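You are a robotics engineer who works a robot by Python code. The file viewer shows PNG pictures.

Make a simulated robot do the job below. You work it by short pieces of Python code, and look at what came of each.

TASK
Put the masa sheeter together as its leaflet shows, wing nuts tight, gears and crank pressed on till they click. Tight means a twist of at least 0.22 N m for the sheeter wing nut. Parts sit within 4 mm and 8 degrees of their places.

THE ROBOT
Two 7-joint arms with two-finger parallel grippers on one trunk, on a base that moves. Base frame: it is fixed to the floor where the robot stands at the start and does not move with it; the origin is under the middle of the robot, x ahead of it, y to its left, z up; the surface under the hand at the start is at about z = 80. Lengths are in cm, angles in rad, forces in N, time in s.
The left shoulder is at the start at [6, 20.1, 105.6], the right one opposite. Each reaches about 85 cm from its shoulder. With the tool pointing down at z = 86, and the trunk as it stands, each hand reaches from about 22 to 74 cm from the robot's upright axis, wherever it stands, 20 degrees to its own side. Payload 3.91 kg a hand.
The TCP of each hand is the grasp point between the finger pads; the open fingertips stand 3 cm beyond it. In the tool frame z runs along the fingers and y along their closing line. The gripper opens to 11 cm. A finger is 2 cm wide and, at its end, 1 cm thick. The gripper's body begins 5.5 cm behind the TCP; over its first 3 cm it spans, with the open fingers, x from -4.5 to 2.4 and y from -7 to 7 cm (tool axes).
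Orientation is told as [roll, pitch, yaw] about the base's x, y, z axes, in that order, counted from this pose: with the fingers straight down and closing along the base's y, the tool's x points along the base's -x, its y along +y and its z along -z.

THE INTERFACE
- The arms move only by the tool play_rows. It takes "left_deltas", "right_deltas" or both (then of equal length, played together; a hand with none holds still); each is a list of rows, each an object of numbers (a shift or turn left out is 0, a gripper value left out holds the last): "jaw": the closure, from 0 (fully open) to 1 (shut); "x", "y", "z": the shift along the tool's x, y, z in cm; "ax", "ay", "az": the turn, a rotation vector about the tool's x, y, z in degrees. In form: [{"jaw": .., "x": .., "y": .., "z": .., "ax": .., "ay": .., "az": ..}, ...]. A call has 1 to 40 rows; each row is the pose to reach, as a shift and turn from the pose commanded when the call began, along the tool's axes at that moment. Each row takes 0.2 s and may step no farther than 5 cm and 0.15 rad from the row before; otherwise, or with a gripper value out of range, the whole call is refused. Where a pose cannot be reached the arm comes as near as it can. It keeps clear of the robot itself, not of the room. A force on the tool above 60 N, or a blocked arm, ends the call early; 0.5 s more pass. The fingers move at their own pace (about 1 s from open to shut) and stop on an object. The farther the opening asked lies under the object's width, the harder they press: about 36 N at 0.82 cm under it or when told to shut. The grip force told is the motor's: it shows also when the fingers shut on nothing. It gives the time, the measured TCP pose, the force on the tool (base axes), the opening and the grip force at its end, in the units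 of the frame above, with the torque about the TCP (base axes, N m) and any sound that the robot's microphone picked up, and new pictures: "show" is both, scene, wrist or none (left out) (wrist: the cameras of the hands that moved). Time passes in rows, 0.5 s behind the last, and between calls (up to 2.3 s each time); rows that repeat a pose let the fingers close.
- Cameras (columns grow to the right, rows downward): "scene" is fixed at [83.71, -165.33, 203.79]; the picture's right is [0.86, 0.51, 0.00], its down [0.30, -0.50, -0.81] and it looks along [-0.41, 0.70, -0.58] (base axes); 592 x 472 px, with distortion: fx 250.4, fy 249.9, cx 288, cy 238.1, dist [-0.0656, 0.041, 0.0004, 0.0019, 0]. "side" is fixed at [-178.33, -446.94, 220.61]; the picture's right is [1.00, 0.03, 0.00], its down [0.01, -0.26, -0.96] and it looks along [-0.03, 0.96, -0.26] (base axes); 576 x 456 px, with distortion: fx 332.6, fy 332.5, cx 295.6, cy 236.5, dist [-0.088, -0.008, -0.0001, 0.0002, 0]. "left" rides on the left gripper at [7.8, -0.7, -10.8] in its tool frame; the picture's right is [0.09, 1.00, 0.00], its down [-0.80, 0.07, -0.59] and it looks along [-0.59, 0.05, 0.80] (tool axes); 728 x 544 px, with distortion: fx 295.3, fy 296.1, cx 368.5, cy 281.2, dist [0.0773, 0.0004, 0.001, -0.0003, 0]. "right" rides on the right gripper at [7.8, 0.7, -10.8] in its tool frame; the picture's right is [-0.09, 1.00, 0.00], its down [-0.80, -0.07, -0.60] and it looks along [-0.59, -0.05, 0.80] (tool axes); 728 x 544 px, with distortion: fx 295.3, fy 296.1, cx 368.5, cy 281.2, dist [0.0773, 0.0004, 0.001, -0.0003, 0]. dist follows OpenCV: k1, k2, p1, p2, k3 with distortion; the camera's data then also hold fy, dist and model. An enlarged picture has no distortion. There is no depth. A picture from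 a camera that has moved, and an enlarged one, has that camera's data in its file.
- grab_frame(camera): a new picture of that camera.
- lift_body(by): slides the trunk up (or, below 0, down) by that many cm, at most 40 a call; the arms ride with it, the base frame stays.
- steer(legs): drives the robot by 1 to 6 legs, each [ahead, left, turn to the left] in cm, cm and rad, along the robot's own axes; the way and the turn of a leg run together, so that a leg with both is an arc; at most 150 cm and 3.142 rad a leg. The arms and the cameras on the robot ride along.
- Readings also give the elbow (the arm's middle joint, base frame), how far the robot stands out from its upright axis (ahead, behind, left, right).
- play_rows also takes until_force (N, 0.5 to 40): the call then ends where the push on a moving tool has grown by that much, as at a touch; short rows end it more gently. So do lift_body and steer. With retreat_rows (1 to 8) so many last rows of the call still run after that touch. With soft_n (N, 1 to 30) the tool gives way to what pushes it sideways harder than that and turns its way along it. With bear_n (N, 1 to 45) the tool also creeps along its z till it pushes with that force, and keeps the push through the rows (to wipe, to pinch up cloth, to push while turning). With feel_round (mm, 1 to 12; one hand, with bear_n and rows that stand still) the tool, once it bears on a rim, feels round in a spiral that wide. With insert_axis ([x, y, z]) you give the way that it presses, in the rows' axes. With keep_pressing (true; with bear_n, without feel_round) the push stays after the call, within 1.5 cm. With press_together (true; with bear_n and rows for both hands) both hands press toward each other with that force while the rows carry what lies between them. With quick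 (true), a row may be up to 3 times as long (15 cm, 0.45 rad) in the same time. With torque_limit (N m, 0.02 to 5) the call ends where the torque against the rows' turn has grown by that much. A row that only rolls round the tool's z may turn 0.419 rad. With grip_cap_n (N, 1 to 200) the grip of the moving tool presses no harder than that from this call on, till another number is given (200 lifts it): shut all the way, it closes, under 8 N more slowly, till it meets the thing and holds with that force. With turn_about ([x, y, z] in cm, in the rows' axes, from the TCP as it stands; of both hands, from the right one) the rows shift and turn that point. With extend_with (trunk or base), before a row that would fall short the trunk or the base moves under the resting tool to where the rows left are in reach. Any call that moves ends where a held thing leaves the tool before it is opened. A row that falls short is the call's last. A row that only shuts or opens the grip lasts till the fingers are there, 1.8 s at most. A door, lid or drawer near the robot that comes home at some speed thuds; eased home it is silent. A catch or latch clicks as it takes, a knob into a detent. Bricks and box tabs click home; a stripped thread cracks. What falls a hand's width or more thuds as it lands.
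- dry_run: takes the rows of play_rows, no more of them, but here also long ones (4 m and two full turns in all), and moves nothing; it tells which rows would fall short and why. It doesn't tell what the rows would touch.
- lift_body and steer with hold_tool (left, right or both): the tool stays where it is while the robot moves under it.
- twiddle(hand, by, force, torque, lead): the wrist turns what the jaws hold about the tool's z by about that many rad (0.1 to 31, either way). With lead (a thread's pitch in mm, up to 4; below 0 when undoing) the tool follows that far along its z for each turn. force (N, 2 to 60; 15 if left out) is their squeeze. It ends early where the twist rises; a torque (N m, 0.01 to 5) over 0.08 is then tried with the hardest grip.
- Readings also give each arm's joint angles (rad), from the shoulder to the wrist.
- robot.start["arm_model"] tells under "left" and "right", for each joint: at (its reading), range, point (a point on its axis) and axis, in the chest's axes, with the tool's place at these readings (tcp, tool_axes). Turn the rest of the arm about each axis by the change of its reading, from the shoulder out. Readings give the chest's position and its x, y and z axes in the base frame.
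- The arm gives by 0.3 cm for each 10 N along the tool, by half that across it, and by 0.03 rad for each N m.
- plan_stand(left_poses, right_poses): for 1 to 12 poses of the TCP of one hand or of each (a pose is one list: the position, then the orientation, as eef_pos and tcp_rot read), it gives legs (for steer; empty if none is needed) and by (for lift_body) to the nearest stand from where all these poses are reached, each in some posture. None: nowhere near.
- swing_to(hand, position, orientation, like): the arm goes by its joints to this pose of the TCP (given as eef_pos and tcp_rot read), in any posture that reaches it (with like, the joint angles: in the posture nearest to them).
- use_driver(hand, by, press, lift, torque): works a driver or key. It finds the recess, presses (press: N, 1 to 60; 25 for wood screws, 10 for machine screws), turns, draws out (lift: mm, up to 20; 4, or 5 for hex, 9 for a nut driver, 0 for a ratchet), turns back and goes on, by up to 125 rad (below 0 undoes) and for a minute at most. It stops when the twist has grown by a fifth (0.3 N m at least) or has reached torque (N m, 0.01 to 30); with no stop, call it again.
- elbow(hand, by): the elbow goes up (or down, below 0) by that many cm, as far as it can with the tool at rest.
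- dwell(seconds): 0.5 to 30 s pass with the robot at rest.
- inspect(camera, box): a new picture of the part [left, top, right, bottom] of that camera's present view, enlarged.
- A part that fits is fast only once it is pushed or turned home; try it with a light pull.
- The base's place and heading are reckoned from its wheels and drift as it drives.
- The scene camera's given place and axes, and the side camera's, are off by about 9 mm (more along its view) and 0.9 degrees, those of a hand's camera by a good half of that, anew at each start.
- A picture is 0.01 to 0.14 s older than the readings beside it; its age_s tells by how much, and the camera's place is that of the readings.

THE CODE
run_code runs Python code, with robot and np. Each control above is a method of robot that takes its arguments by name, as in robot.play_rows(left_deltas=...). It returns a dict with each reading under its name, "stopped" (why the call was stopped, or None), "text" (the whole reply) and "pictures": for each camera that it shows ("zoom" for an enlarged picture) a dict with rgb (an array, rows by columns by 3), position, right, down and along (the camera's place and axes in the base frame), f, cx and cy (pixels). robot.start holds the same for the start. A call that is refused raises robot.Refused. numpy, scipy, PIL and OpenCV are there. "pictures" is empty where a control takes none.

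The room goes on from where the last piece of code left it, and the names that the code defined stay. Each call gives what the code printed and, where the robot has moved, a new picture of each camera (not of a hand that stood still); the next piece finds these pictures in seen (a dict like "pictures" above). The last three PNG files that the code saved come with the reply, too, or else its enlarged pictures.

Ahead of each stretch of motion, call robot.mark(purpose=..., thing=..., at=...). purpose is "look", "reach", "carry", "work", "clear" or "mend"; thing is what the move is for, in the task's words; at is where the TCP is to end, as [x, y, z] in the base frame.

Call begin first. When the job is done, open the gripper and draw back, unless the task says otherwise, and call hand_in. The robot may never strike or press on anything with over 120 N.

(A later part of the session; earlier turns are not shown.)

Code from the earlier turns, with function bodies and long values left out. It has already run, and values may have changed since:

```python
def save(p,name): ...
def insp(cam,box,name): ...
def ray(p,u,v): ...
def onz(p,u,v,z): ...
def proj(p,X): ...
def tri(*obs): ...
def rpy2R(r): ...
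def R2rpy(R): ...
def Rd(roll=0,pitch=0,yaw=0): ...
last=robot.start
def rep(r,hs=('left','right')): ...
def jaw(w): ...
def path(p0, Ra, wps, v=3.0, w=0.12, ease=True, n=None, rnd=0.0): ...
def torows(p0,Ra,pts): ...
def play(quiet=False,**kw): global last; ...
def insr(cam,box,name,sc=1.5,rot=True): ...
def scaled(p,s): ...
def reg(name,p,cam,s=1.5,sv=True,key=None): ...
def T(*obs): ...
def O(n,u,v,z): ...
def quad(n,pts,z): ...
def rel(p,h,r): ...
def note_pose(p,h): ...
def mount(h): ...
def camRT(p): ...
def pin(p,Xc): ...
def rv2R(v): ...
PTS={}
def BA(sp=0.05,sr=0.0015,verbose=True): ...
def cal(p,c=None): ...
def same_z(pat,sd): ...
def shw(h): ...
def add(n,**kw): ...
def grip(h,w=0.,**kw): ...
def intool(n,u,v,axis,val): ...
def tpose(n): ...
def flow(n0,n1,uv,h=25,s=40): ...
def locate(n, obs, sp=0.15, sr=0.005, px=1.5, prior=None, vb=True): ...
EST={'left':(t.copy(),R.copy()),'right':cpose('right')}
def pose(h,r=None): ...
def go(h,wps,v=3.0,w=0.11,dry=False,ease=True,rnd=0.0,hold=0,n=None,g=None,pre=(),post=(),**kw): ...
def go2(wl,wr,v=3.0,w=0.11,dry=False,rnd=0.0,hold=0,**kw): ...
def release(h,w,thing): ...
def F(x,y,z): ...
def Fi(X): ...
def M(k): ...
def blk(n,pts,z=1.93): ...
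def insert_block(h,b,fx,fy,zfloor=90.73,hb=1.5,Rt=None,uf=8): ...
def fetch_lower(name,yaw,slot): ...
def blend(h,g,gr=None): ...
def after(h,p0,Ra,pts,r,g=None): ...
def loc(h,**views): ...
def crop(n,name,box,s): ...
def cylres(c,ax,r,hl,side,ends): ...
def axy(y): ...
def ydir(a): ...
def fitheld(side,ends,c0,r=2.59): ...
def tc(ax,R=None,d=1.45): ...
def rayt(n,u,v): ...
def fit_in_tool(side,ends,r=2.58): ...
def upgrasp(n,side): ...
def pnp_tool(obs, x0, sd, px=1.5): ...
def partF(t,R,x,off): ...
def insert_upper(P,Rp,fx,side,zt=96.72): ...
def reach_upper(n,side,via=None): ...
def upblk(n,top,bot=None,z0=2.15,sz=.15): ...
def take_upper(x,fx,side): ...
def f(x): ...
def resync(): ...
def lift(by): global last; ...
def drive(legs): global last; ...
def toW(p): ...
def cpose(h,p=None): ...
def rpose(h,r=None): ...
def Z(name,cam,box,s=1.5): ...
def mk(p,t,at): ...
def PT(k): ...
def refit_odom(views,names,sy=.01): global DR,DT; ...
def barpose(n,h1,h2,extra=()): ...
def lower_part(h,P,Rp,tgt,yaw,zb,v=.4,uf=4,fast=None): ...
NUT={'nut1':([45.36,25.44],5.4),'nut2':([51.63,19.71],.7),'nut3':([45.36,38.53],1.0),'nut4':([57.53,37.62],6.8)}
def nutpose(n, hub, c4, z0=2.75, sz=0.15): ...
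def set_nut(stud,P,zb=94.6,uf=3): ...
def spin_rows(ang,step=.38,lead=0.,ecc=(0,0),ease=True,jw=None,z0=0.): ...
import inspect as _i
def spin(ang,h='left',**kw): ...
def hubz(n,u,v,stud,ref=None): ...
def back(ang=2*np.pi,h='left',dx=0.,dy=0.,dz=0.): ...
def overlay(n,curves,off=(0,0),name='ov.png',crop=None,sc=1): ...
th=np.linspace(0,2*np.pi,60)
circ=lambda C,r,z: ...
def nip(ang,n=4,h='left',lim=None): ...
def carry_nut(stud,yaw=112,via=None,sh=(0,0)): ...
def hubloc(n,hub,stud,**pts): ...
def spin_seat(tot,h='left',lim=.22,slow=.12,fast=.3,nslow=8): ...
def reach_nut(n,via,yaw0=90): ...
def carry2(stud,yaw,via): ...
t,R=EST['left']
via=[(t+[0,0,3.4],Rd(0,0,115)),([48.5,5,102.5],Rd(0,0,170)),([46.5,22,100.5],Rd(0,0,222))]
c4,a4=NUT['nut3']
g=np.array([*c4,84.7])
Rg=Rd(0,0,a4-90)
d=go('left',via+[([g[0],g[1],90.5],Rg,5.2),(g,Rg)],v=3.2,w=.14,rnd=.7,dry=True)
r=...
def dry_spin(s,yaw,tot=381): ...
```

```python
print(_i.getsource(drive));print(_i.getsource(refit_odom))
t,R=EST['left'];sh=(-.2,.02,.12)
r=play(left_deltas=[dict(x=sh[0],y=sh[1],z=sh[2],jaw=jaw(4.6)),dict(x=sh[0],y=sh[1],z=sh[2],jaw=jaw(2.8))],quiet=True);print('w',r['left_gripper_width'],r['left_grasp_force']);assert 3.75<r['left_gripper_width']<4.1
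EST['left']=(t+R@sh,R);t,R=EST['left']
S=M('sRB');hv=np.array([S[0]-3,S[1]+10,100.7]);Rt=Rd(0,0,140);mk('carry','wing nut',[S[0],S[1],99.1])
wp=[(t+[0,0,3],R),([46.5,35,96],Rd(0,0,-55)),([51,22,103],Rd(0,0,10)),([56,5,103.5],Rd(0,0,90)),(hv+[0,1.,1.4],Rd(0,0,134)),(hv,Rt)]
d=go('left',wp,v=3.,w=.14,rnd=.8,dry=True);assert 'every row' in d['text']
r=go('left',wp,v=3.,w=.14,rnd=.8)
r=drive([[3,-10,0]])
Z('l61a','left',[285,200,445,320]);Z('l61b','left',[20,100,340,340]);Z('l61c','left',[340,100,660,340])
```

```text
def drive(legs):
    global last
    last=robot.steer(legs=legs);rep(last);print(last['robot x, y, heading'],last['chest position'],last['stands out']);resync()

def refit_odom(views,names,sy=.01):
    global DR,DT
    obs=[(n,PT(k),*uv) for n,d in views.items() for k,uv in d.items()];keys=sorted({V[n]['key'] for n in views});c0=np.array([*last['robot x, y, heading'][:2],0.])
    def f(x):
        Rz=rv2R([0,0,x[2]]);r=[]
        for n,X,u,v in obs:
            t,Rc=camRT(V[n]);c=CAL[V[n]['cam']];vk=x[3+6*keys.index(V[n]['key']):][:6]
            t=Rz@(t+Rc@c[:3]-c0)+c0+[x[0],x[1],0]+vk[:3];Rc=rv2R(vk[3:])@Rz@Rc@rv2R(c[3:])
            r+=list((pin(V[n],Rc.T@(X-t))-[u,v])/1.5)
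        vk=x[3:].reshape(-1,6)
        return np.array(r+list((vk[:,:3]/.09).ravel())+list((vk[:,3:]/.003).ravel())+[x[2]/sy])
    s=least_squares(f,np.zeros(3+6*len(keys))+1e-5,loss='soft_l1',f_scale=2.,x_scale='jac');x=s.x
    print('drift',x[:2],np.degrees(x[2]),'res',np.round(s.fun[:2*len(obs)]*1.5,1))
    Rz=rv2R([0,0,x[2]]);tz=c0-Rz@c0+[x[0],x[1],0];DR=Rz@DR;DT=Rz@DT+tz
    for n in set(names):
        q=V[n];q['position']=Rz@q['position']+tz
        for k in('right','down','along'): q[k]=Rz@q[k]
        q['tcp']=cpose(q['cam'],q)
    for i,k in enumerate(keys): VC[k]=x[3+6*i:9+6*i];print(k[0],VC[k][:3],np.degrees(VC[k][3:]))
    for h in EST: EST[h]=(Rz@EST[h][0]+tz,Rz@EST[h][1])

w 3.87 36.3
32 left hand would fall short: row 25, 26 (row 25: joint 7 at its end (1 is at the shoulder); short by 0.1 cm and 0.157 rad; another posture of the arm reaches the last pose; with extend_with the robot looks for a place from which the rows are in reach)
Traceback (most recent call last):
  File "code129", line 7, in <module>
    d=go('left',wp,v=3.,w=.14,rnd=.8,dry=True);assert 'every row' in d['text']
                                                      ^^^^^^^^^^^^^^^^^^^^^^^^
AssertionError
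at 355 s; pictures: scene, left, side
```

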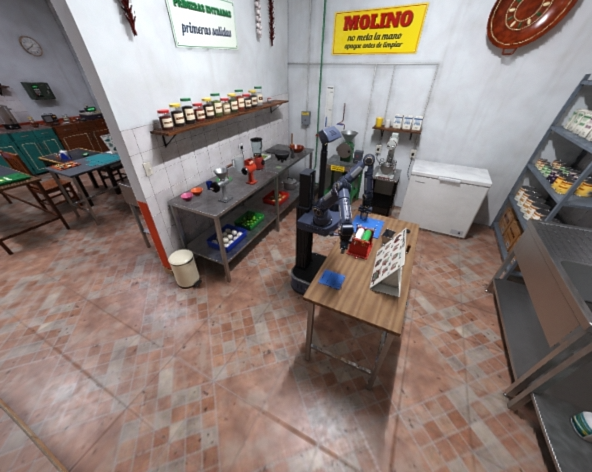

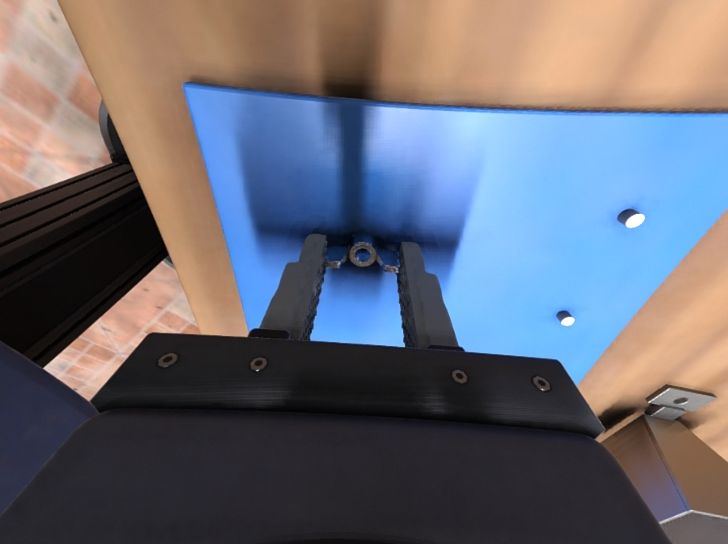

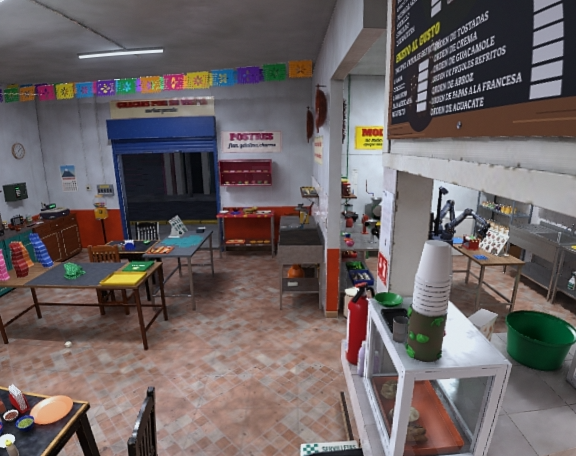

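```python
t,R=EST['left']
for name,wp in dict(
 a=[(t+[0,0,3],R),([46.5,35,96],Rd(0,0,-60)),([51,22,103],Rd(0,0,-5)),([56,5,103.5],Rd(0,0,70)),(hv+[0,1.,1.4],Rd(0,0,134)),(hv,Rt)],
 b=[(t+[0,0,3],R),([46.5,35,96],Rd(0,0,-40)),([51,22,103],Rd(0,0,40)),([56,5,103.5],Rd(0,0,112)),(hv+[0,1.,1.4],Rd(0,0,138)),(hv,Rt)],
 c=[(t+[0,0,3],R),([47,34,95],Rd(0,0,-55)),([52,20,102.3],Rd(0,0,10)),([56,4,102.3],Rd(0,0,90)),(hv+[0,1.,1.],Rd(0,0,134)),(hv,Rt)]).items():
    for w in (.14,.125):
        print(name,w,end=' ');d=go('left',wp,v=3.,w=w,rnd=.8,dry=True)
def dry_spin2(hv,yaw,tot=383):
    t,R=EST['left'];y0=np.degrees(R2rpy(R))[2];rows=[]
    for p,y in [([47,34,97],-60),([52,20,103],0),([56,4,103.5],70),(hv,yaw)]+[(hv-[0,0,2],yaw-a) for a in (0,90,180,270,330,360,270,180,90,0,90,180,270,360,tot)]:
        b=torows(t,R,[(np.array(p,float),R,None)])[0];rows.append(dict(x=b['x'],y=b['y'],z=b['z'],az=float(y0-y)))
    try: d=robot.dry_run(left_deltas=rows);print(yaw,d['text'][:200])
    except robot.Refused as e:
        d=robot.dry_run(left_deltas=rows[:10]+rows[-1:]);print(yaw,d['text'][:200])
for y in (135,140,145,150): dry_spin2(hv,y)
```

```text
a 0.14 32 left hand would fall short: row 25, 26 (row 25: joint 6, 7 at its end (1 is at the shoulder); short by 0.2 cm and 0.175 rad; another posture of the arm reaches the last pose; with extend_with the robot looks for a place from which the rows are in reach)
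a 0.125 35 left hand would fall short: row 28 (row 28: joint 6, 7 at its end (1 is at the shoulder); short by 0.2 cm and 0.105 rad; another posture of the arm reaches the last pose; with extend_with the robot looks for a place from which the rows are in reach)
b 0.14 32 left hand would fall short: row 25 (row 25: joint 6, 7 at its end (1 is at the shoulder); short by 0.0 cm and 0.07 rad; another posture of the arm reaches the last pose; with extend_with the robot looks for a place from which the rows are in reach)
b 0.125 36 left hand would fall short: row 28 (row 28: joint 6, 7 at its end (1 is at the shoulder); short by 0.1 cm and 0.105 rad; another posture of the arm reaches the last pose; with extend_with the robot looks for a place from which the rows are in reach)
c 0.14 32 left hand would fall short: row 25, 26 (row 25: joint 7 at its end (1 is at the shoulder); short by 0.1 cm and 0.157 rad; another posture of the arm reaches the last pose; with extend_with the robot looks for a place from which the rows are in reach)
c 0.125 35 left hand would fall short: row 28 (row 28: joint 7 at its end (1 is at the shoulder); short by 0.0 cm and 0.087 rad; another posture of the arm reaches the last pose; with extend_with the robot looks for a place from which the rows are in reach)
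135 every row is in reach
140 every row is in reach
145 every row is in reach
150 every row is in reach
at 355 s; pictures: scene, side
```

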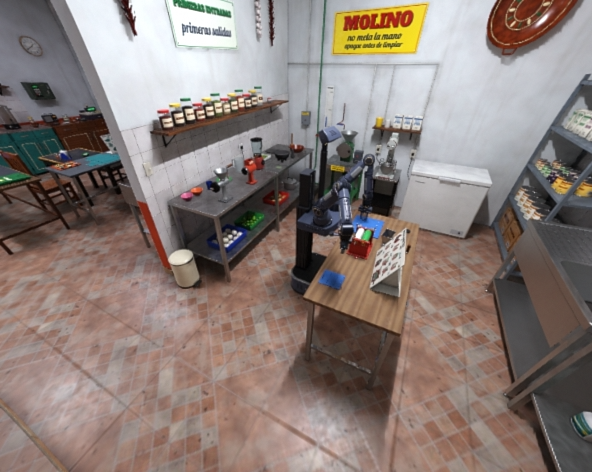

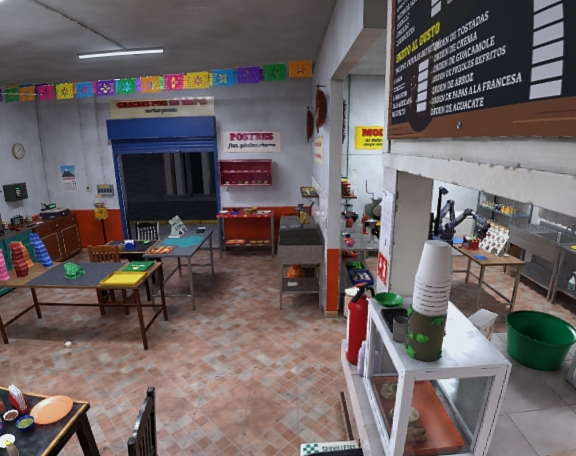

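```python
_torows0=globals().get('_torows0',torows)
def torows(*a,**k):
    rows=_torows0(*a,**k);prev=np.zeros(3)
    for q in rows:
        v=np.array([q.get('ax',0),q.get('ay',0),q.get('az',0)],float);n=np.linalg.norm(v)
        if n>60:
            w=v*(1-360/n)
            if np.linalg.norm(w-prev)<np.linalg.norm(v-prev): v=w;q['ax'],q['ay'],q['az']=map(float,v)
        prev=v
    return rows
wp=[(t+[0,0,3],R),([47,34,95],Rd(0,0,-55)),([52,20,102.6],Rd(0,0,10)),([56,4,103],Rd(0,0,90)),(hv+[0,1.,1.2],Rd(0,0,134)),(hv,Rt)]
d=go('left',wp,v=3.,w=.14,rnd=.8,dry=True);assert 'every row' in d['text']
r=go('left',wp,v=3.,w=.14,rnd=.8)
r=drive([[3,-10,0]])
Z('l61a','left',[285,200,445,320]);Z('l61b','left',[20,100,340,340]);Z('l61c','left',[340,100,660,340])
```

```text
32 every row is in reach
t 362.2 stopped: None
  left [ 58.2   -2.74 100.6 ] rpy [ -0.11   0.   139.74] F [0.1, 0.3, -0.7] M [-0.01, 0.0, 0.01] w 3.87 g 35.3 q [-1.16  1.16 -0.74  1.19  0.43  1.22  2.95]
  | left joints allow a turn about the tool's z of: [6.283, -0.175]
  est [ 58.46  -2.33 100.67] [ -0.05   0.01 139.97]
t 363.7 stopped: None
  left [ 61.23 -12.7  100.46] rpy [ -0.17  -0.06 139.8 ] F [-0.8, 0.0, -0.4] M [-0.02, -0.01, 0.02] w 3.87 g 36.3 q [-1.16  1.16 -0.74  1.19  0.43  1.22  2.95]
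  right [ 52.57 -46.21 102.91] rpy [24.92  0.06 20.05] F [-0.3, 0.2, -0.2] M [0.05, -0.03, -0.02] w 7.26 g 0.0 q [ 0.17  0.61 -0.98  1.33  0.39  1.58 -1.44]
[16.57, 3.77, -0.002] [17.11, 3.57, 109.58] [53.3, 28.7, 29.4, 64.3]
at 364 s; pictures: scene, right, left, side, l61a.png, l61b.png, l61c.png
```

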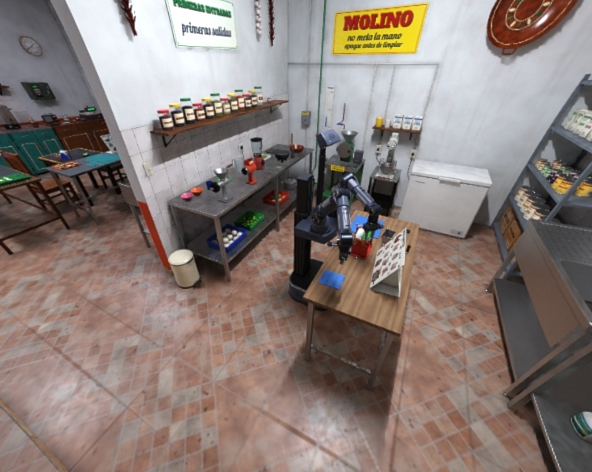

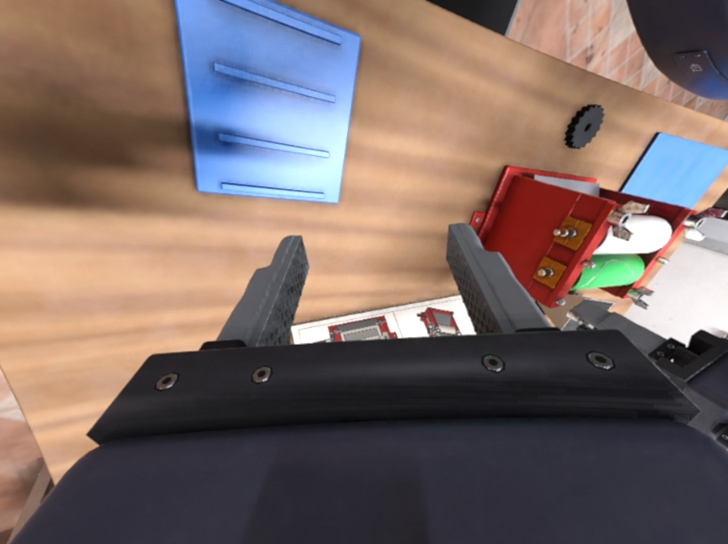

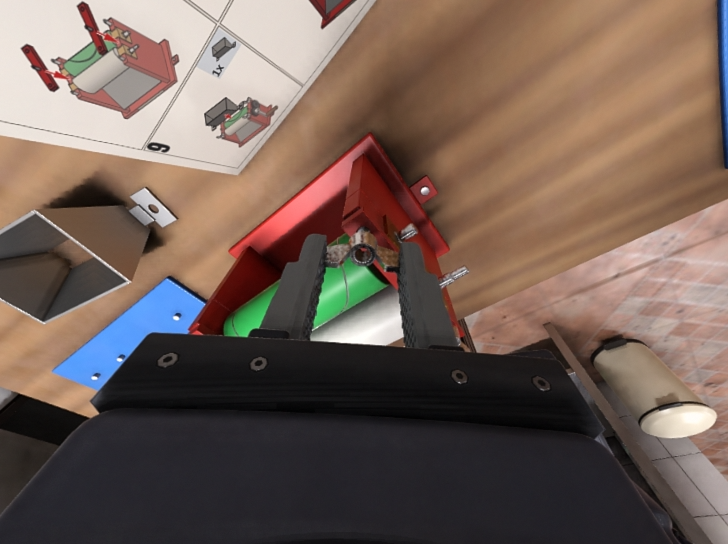

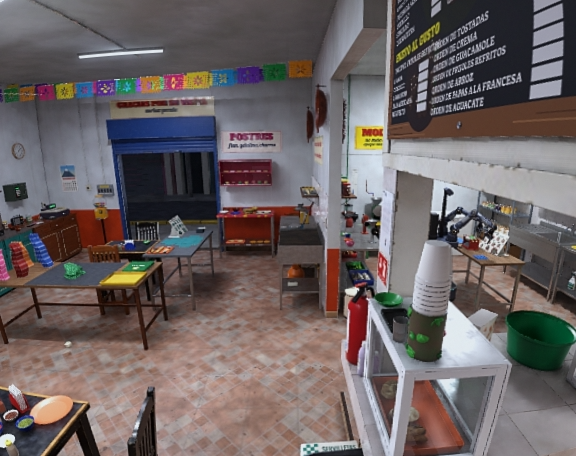

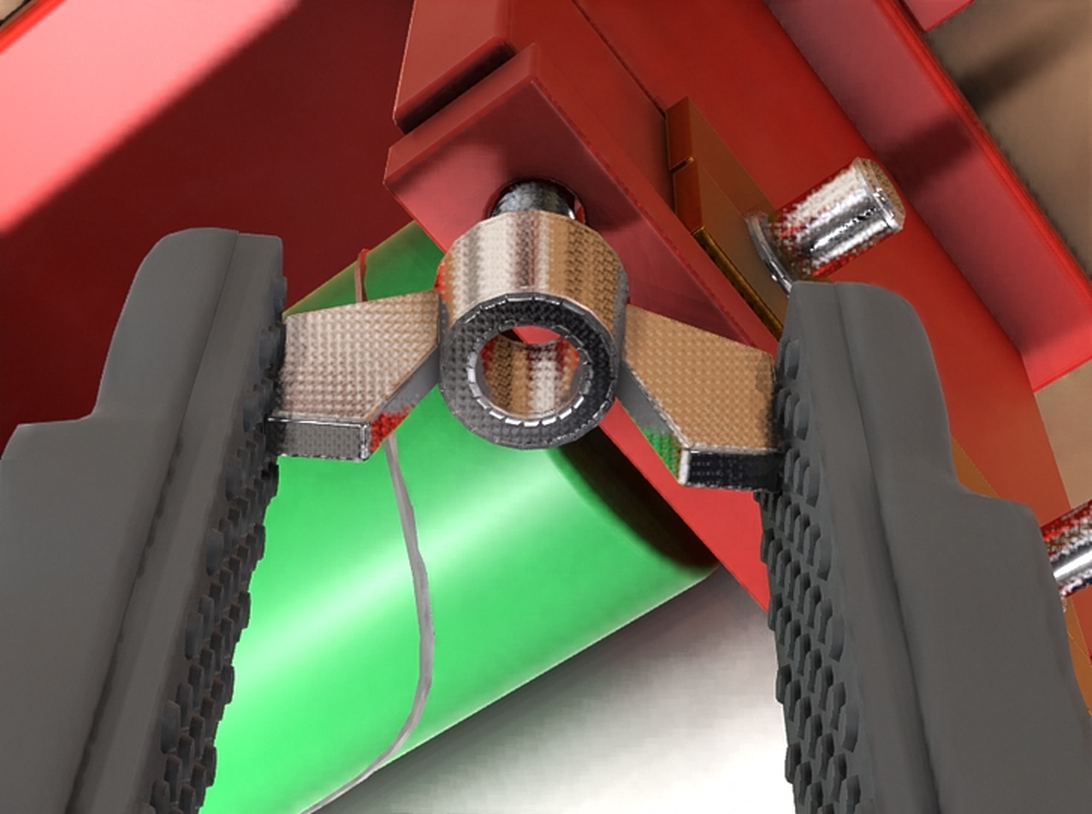

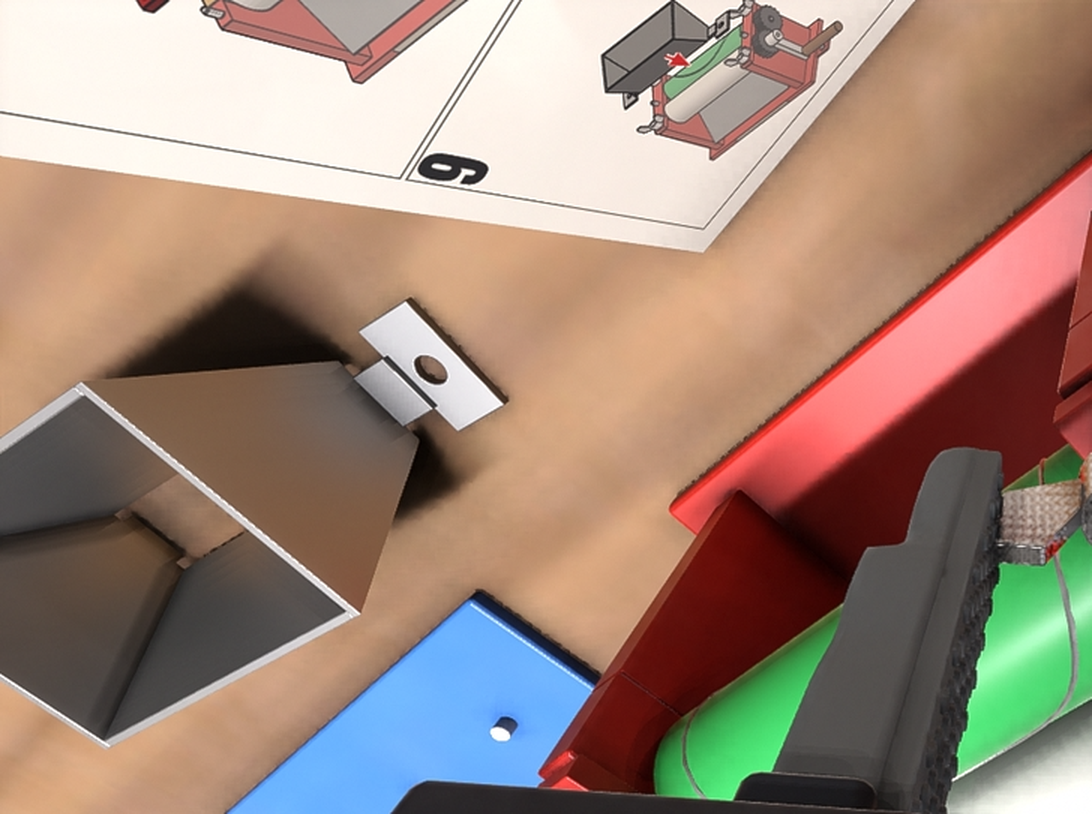

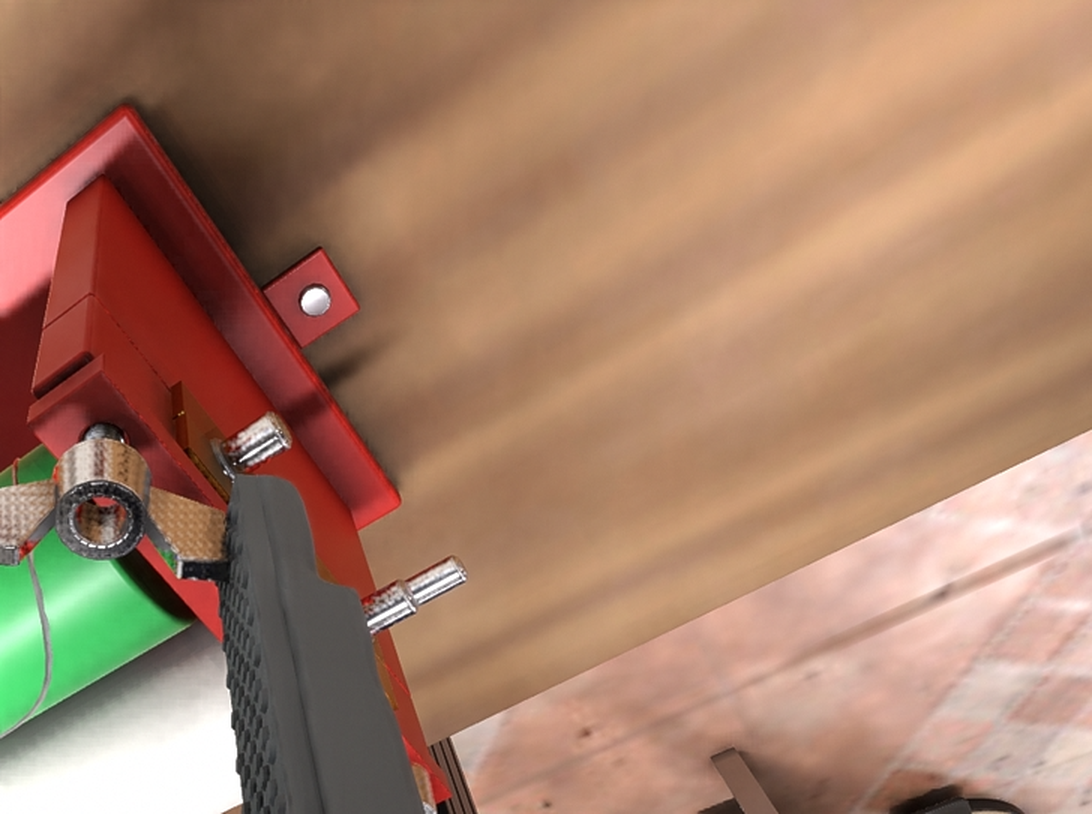

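```python
Z('r61a','right',[490,190,690,340]);Z('r61b','right',[530,260,630,335]);print(last['robot x, y, heading']);print(cpose('left'),rpose('left')[0])
print(proj(cal('r61a'),[PTS['bRFo'],PTS['bLFo'],M('sRB')]))
```

```text
[16.57, 3.77, -0.002]
(array([ 61.5 , -12.39, 100.61]), array([[ 0.77, -0.64,  0.  ],
       [-0.64, -0.77,  0.  ],
       [-0.  , -0.  , -1.  ]])) [ 61.53 -12.3  100.46]
[[ 675.46   89.71]
 [1061.76  135.86]
 [ 426.21  611.03]]
at 364 s; pictures: r61a.png, r61b.png
```

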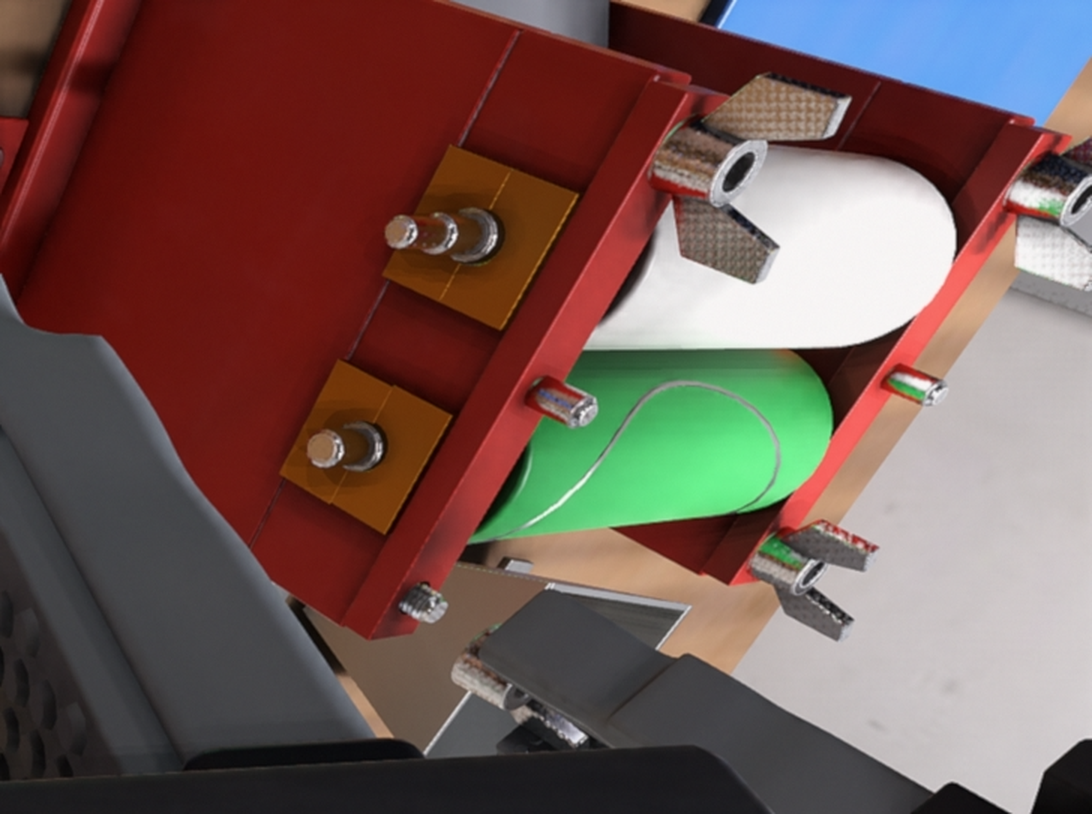

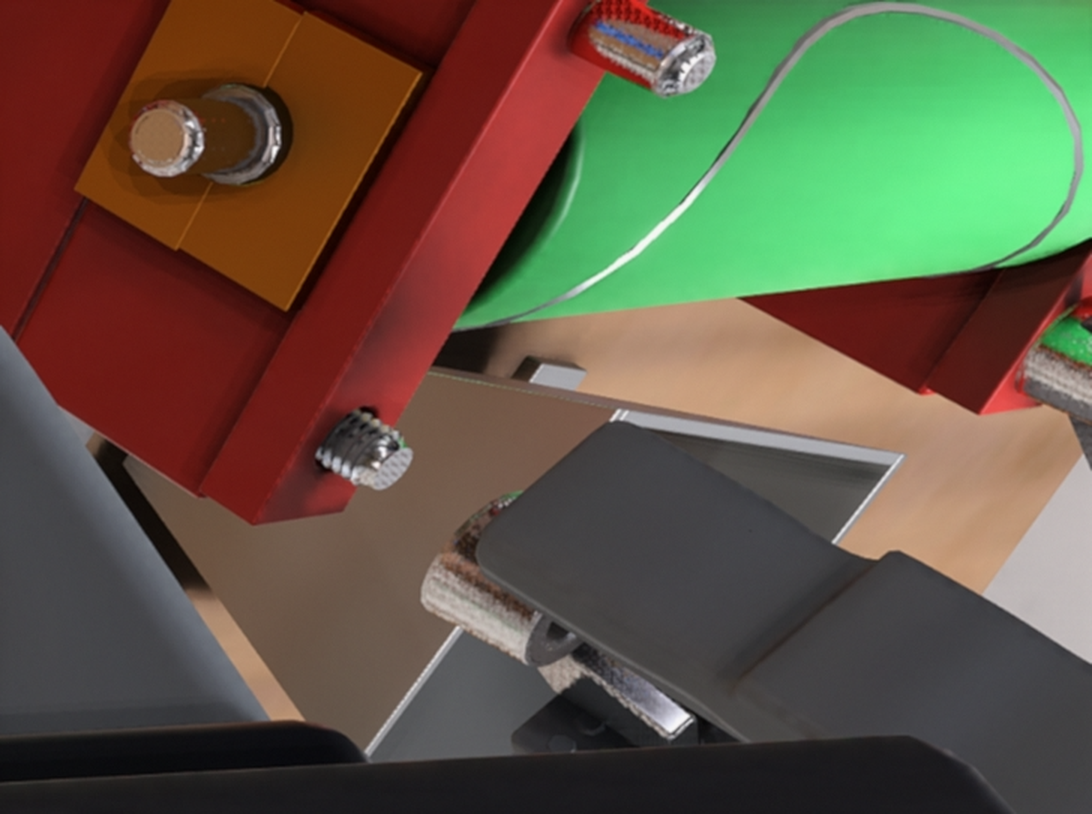

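```python
PTS.update(bRBo=F(6.76,-9.44,94.53),bRBi=F(6.79,-7.66,94.53),pinR=F(0.01,-8.55,95.78),pinL=F(0,8.5,95.78))
vl=dict(l61a=dict(bRBo=(533,75),bRBi=(384,183)),l61b=dict(hopH1=(430,369),peg1=(500,733)),l61c=dict(boltR=(315,300)))
vr=dict(r61a=dict(bRFo=(686,89),bLFo=(1072,136),pinL=(937,393)),r61b=dict(sRB=(393,468),bRBo=(253,525),pinR=(696,67),bLBi=(979,414)))
refit_odom({**vl,**vr},['l61a','l61b','l61c','r61a','r61b'])
t,R=loc('left',**vl)
P=t+R@[-.03,0,4.04];print(P,M('sRB'))
p=cal('r61b');off=np.array([393,468])-proj(p,[M('sRB')])[0];print(off)
def circT(t,R,c,r): return [t+R@(np.array(c)+[r*np.cos(a),r*np.sin(a),0]) for a in th]
overlay('r61b',[((255,255,0),circT(t,R,[-.03,0,4.04],.82)),((255,255,0),circT(t,R,[-.03,0,2.84],.72))],off,crop=(300,380,700,720),sc=2)
```

```text
drift [ 0.18 -0.1 ] -0.08085878042778238 res [ 2.2  0.7 -1.8 -1.5 -0.   1.3  0.3 -0.5 -1.   0.9 -0.8 -0.2 -0.7 -1.8  4.3  2.   0.1 -0.7 -0.4 -2.2  1.   3.7 -1.3 -0.1]
left [-0.   -0.02 -0.05] [0.11 0.07 0.02]
right [ 0.    0.02 -0.02] [-0.07  0.33 -0.02]
corr [-0.01 -0.02 -0.07] [0.14 0.08 0.01] res px [ 2.2  0.8 -1.9 -1.3 -0.2  1.1  0.4 -0.6 -0.7  0.6] 
 tool [ 61.64 -12.55 100.56] [ -0.14  -0.18 140.02]
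 in frame [  5.83  -8.77 100.56]
[ 61.61 -12.52  96.52] [ 61.42 -12.3   95.16]
[-0.06  0.69]
at 364 s; pictures: ov.png
```

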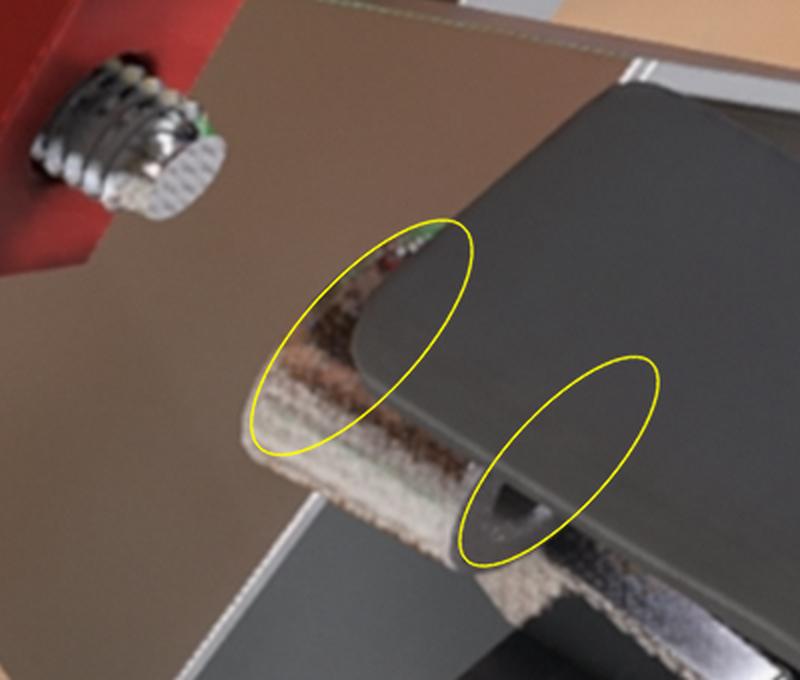

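```python
P=np.array([61.635,-12.52,96.52])
def set_nut(stud,P,zb=94.6,uf=3):
    h='left';t,Rc=EST[h];S=M(stud);d=np.array([S[0]-P[0],S[1]-P[1],0]);p1=t+d+[0,0,min(-.15,95.65-P[2])];p2=np.array([p1[0],p1[1],t[2]+zb-P[2]])
    pts=[((t+p1)/2+d*.3,Rc,None),(p1,Rc,None)]+path(p1,Rc,[(p2,Rc)],v=.17,ease=False)
    r=play(left_deltas=torows(t,Rc,pts),until_force=uf,quiet=True)
    z=(cpose(h)[0][2]+rpose(h)[0][2])/2
    EST[h]=(np.array([p1[0],p1[1],z if r['stopped'] else p2[2]]),Rc)
    print('stopped',r['stopped'] and r['stopped'][:30],'tcp z',round(z,2),'nut base z',round(P[2]+z-t[2],2),'F',r[h+'_force'],'M',r[h+'_moment'])
set_nut('sRB',P)
Z('l62a','left',[285,200,445,320]);Z('r62b','right',[530,260,630,335])
```

```text
stopped stopped in row 8 (left hand):  tcp z 99.19 nut base z 95.15 F [0.1, -3.3, -0.8] M [-0.06, 0.02, 0.0]
at 366 s; pictures: scene, left, side, l62a.png, r62b.png
```

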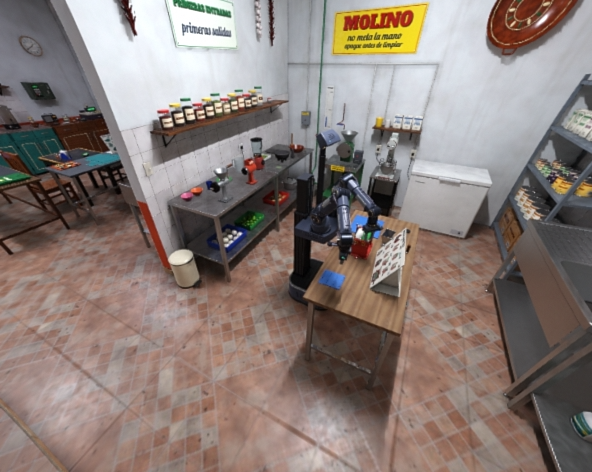

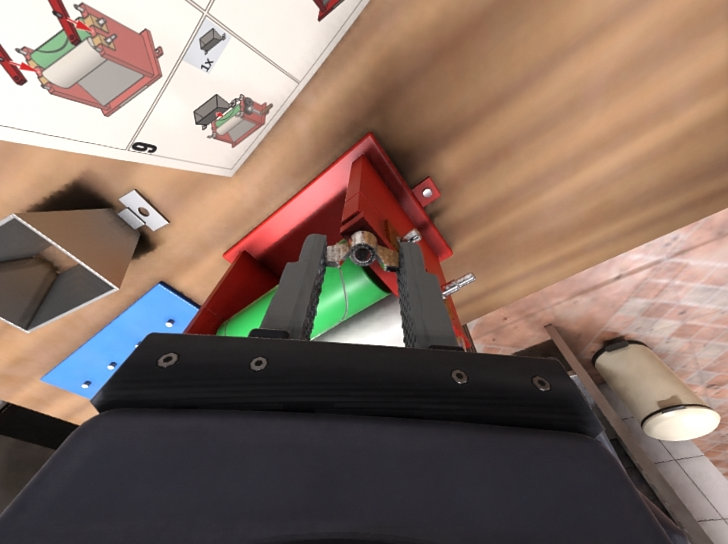

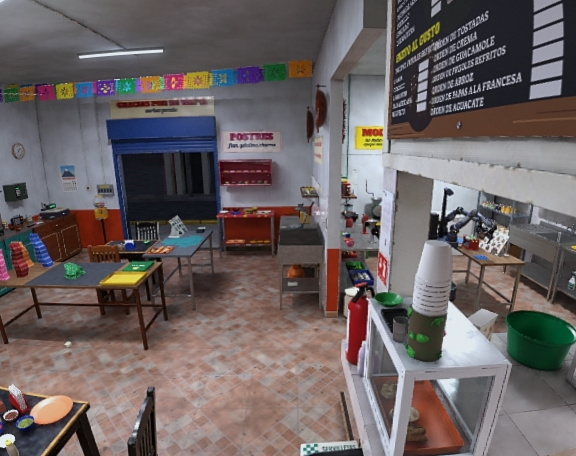

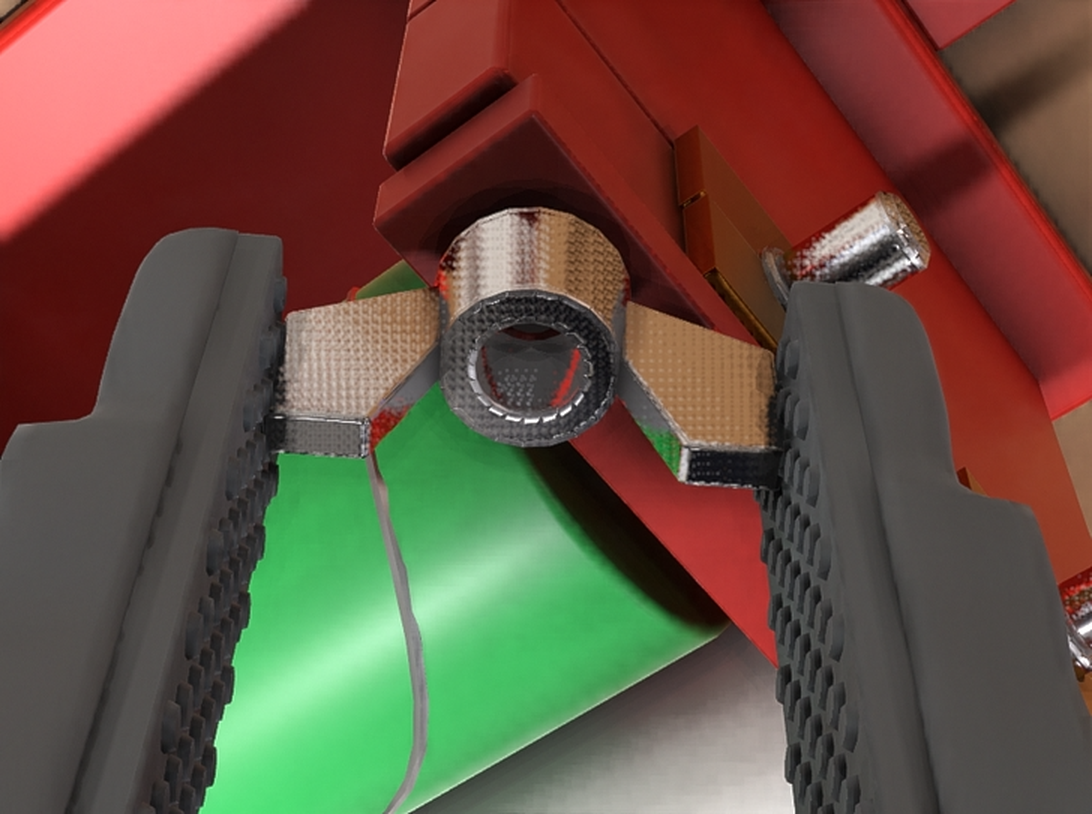

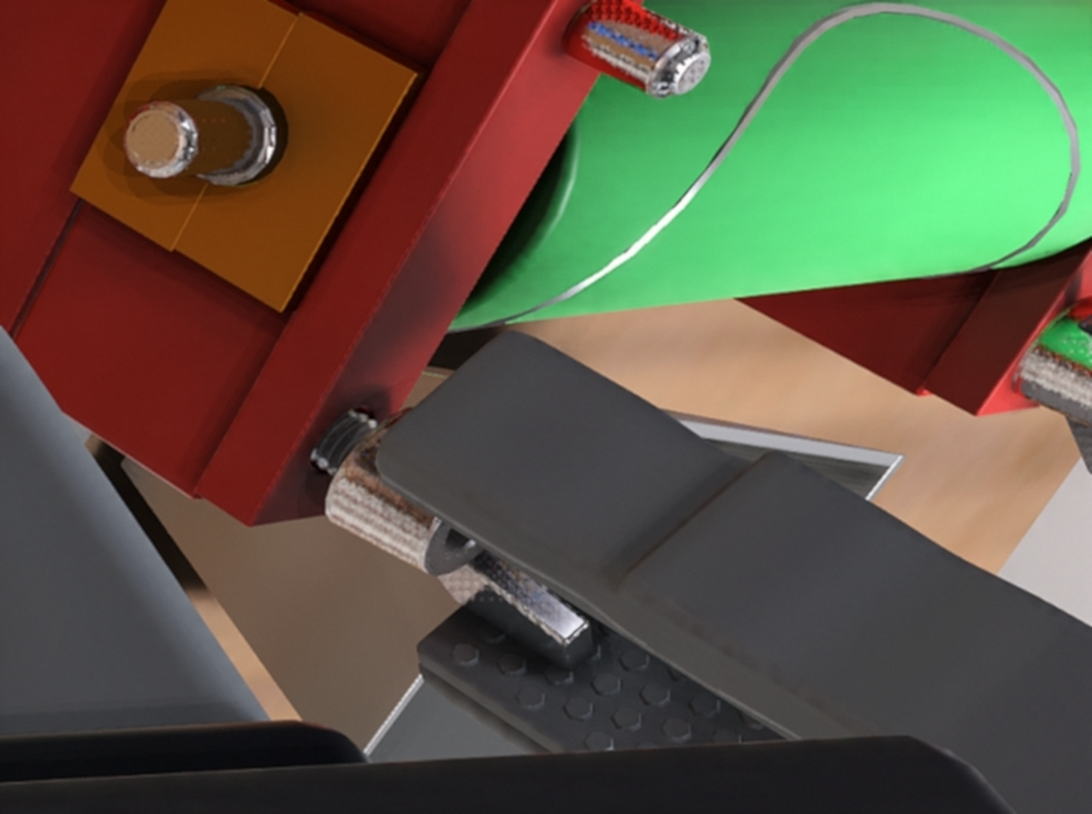

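```python
d=robot.dry_run(left_deltas=spin_rows(2*np.pi+.42,lead=.125));print(d['text'])
assert 'every row' in d['text']
mk('work','wing nut',EST['left'][0]-[0,0,.5])
r=spin(2*np.pi+.04,lead=.125,bear_n=3,torque_limit=.2)
Z('l63a','left',[285,200,445,320]);Z('r63b','right',[530,260,630,335])
```

```text
every row is in reach
t 370.1 stop None | pos [60.97, -12.41, 99.08] yaw 137.4 q7 -2.667 F [-0.8, -2.7, 1.9] M [-0.06, 0.01, 0.02] w 3.87
  | left joints allow a turn about the tool's z of: [0.349, -6.283]
at 370 s; pictures: scene, side, l63a.png, r63b.png
```

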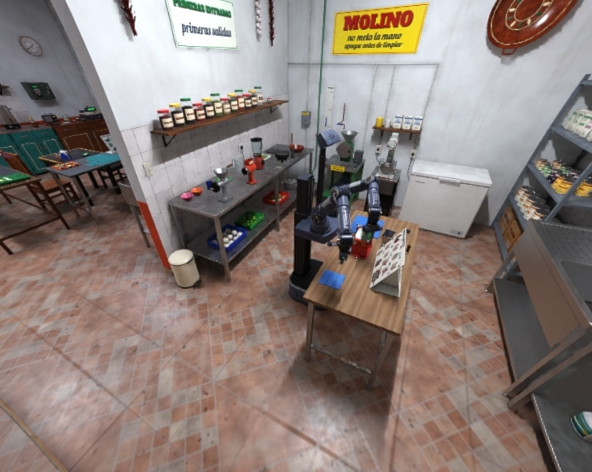

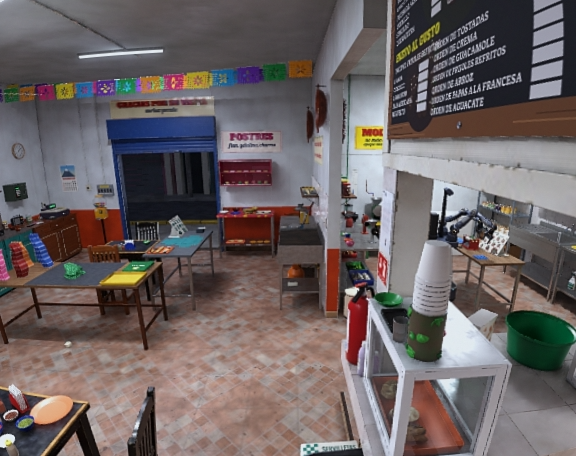

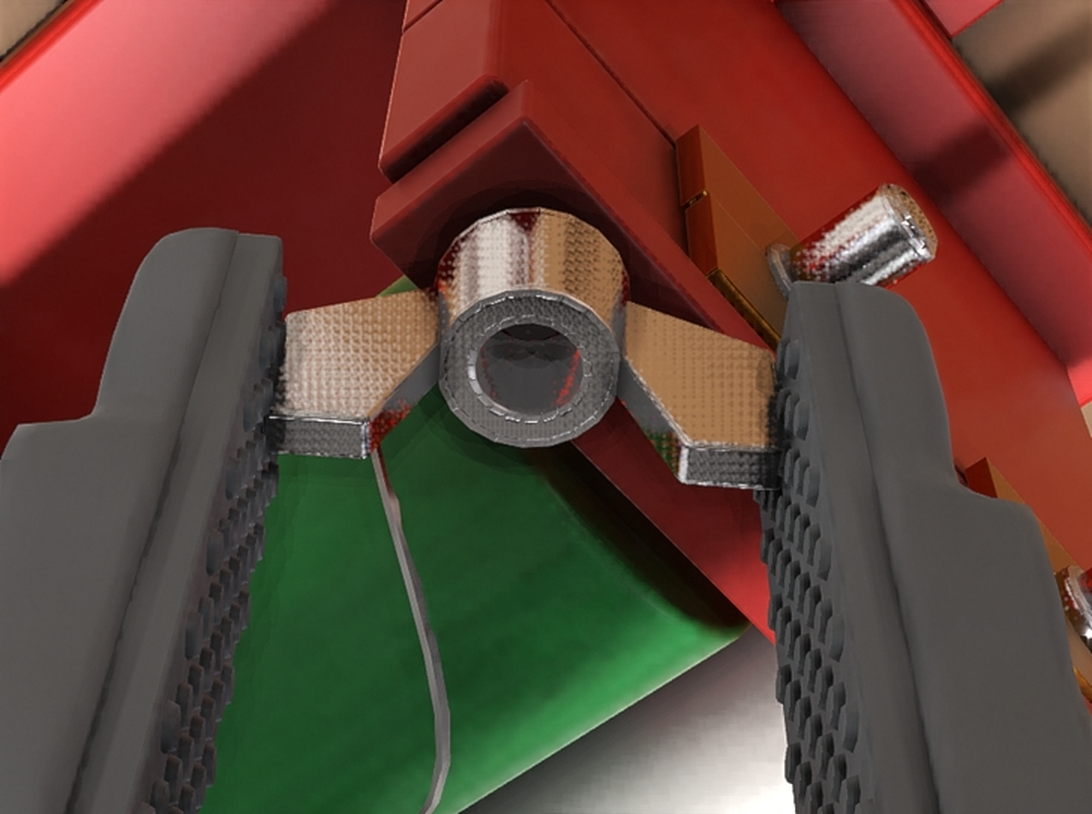

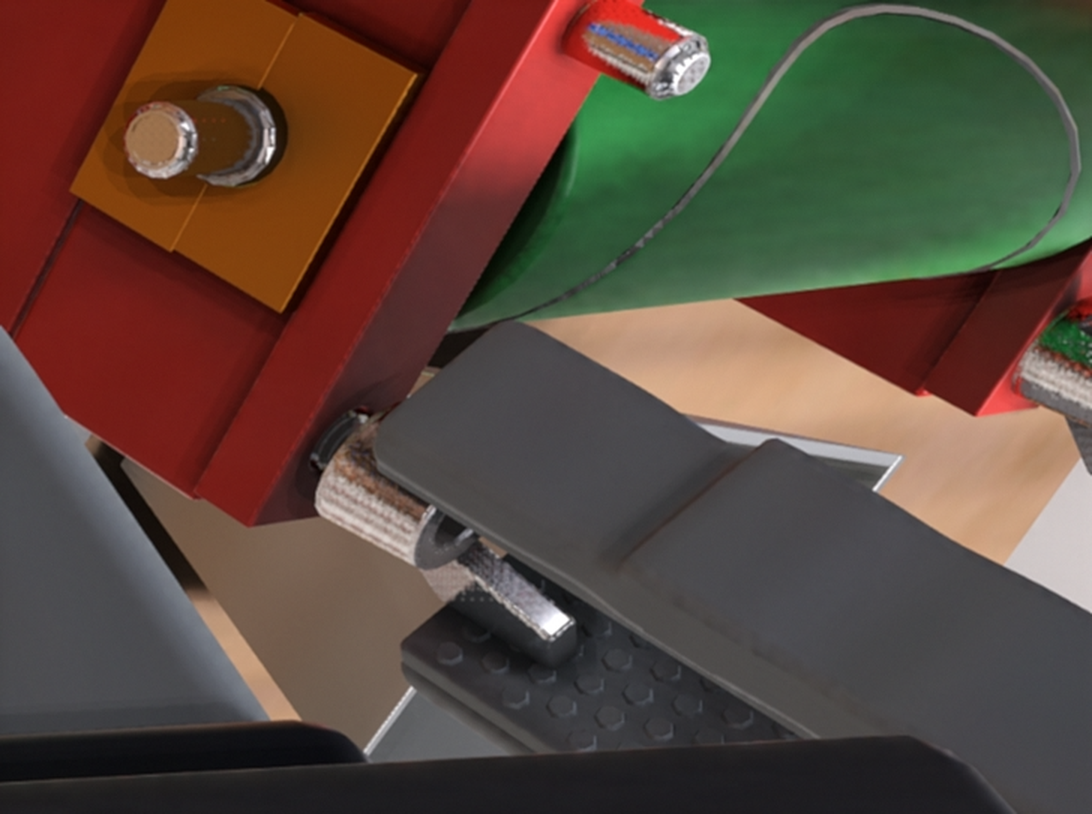

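```python
back(dz=-.07);r=spin(2*np.pi,lead=.125,torque_limit=.2);assert r['stopped'] is None
back();r=spin(2*np.pi,lead=.125,torque_limit=.2);assert r['stopped'] is None
back();r=spin_seat(2*np.pi+.07,nslow=4,fast=.34,lim=.25)
if r['stopped'] is None and r['left_moment'][2]<.2: r=nip(.26,n=6,lim=.45)
Z('l64a','left',[285,200,445,320]);Z('r64b','right',[490,190,690,340])
```

```text
back t 375.0 stop None | pos [60.94, -12.4, 99.05] yaw 137.8 q7 2.918 F [0.2, 1.0, 0.5] M [0.01, 0.02, -0.02] w 3.87 36.0
t 379.0 stop None | pos [60.87, -12.53, 98.83] yaw 137.5 q7 -2.66 F [-1.3, 0.2, -0.7] M [-0.03, -0.01, 0.04] w 3.87
  | left joints allow a turn about the tool's z of: [0.349, -6.283]
 back t 383.9 stop None | pos [60.88, -12.55, 98.82] yaw 137.8 q7 2.916 F [-0.8, -0.4, -0.3] M [0.0, 0.01, 0.03] w 3.87 35.6
t 387.9 stop None | pos [60.87, -12.53, 98.71] yaw 137.3 q7 -2.66 F [-0.7, -2.3, 0.4] M [-0.06, -0.01, 0.03] w 3.87
  | left joints allow a turn about the tool's z of: [0.349, -6.283]
 back t 393.0 stop None | pos [60.9, -12.56, 98.76] yaw 137.4 q7 2.909 F [-0.8, -1.0, -0.2] M [-0.06, 0.06, 0.0] w 3.87 36.3
25 rows t 398.4 stop None yaw 133.7 q7 -2.719 F [0.7, -3.1, 1.2] M [0.0, -0.01, 0.1] w 3.87
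left joints allow a turn about the tool's z of: [0.349, -6.283]
t 399.9 stop None yaw 119.2 F [-0.1, -2.4, 2.5] M [-0.05, 0.05, 0.4] w 3.87
at 400 s; pictures: scene, left, side, l64a.png, r64b.png
```

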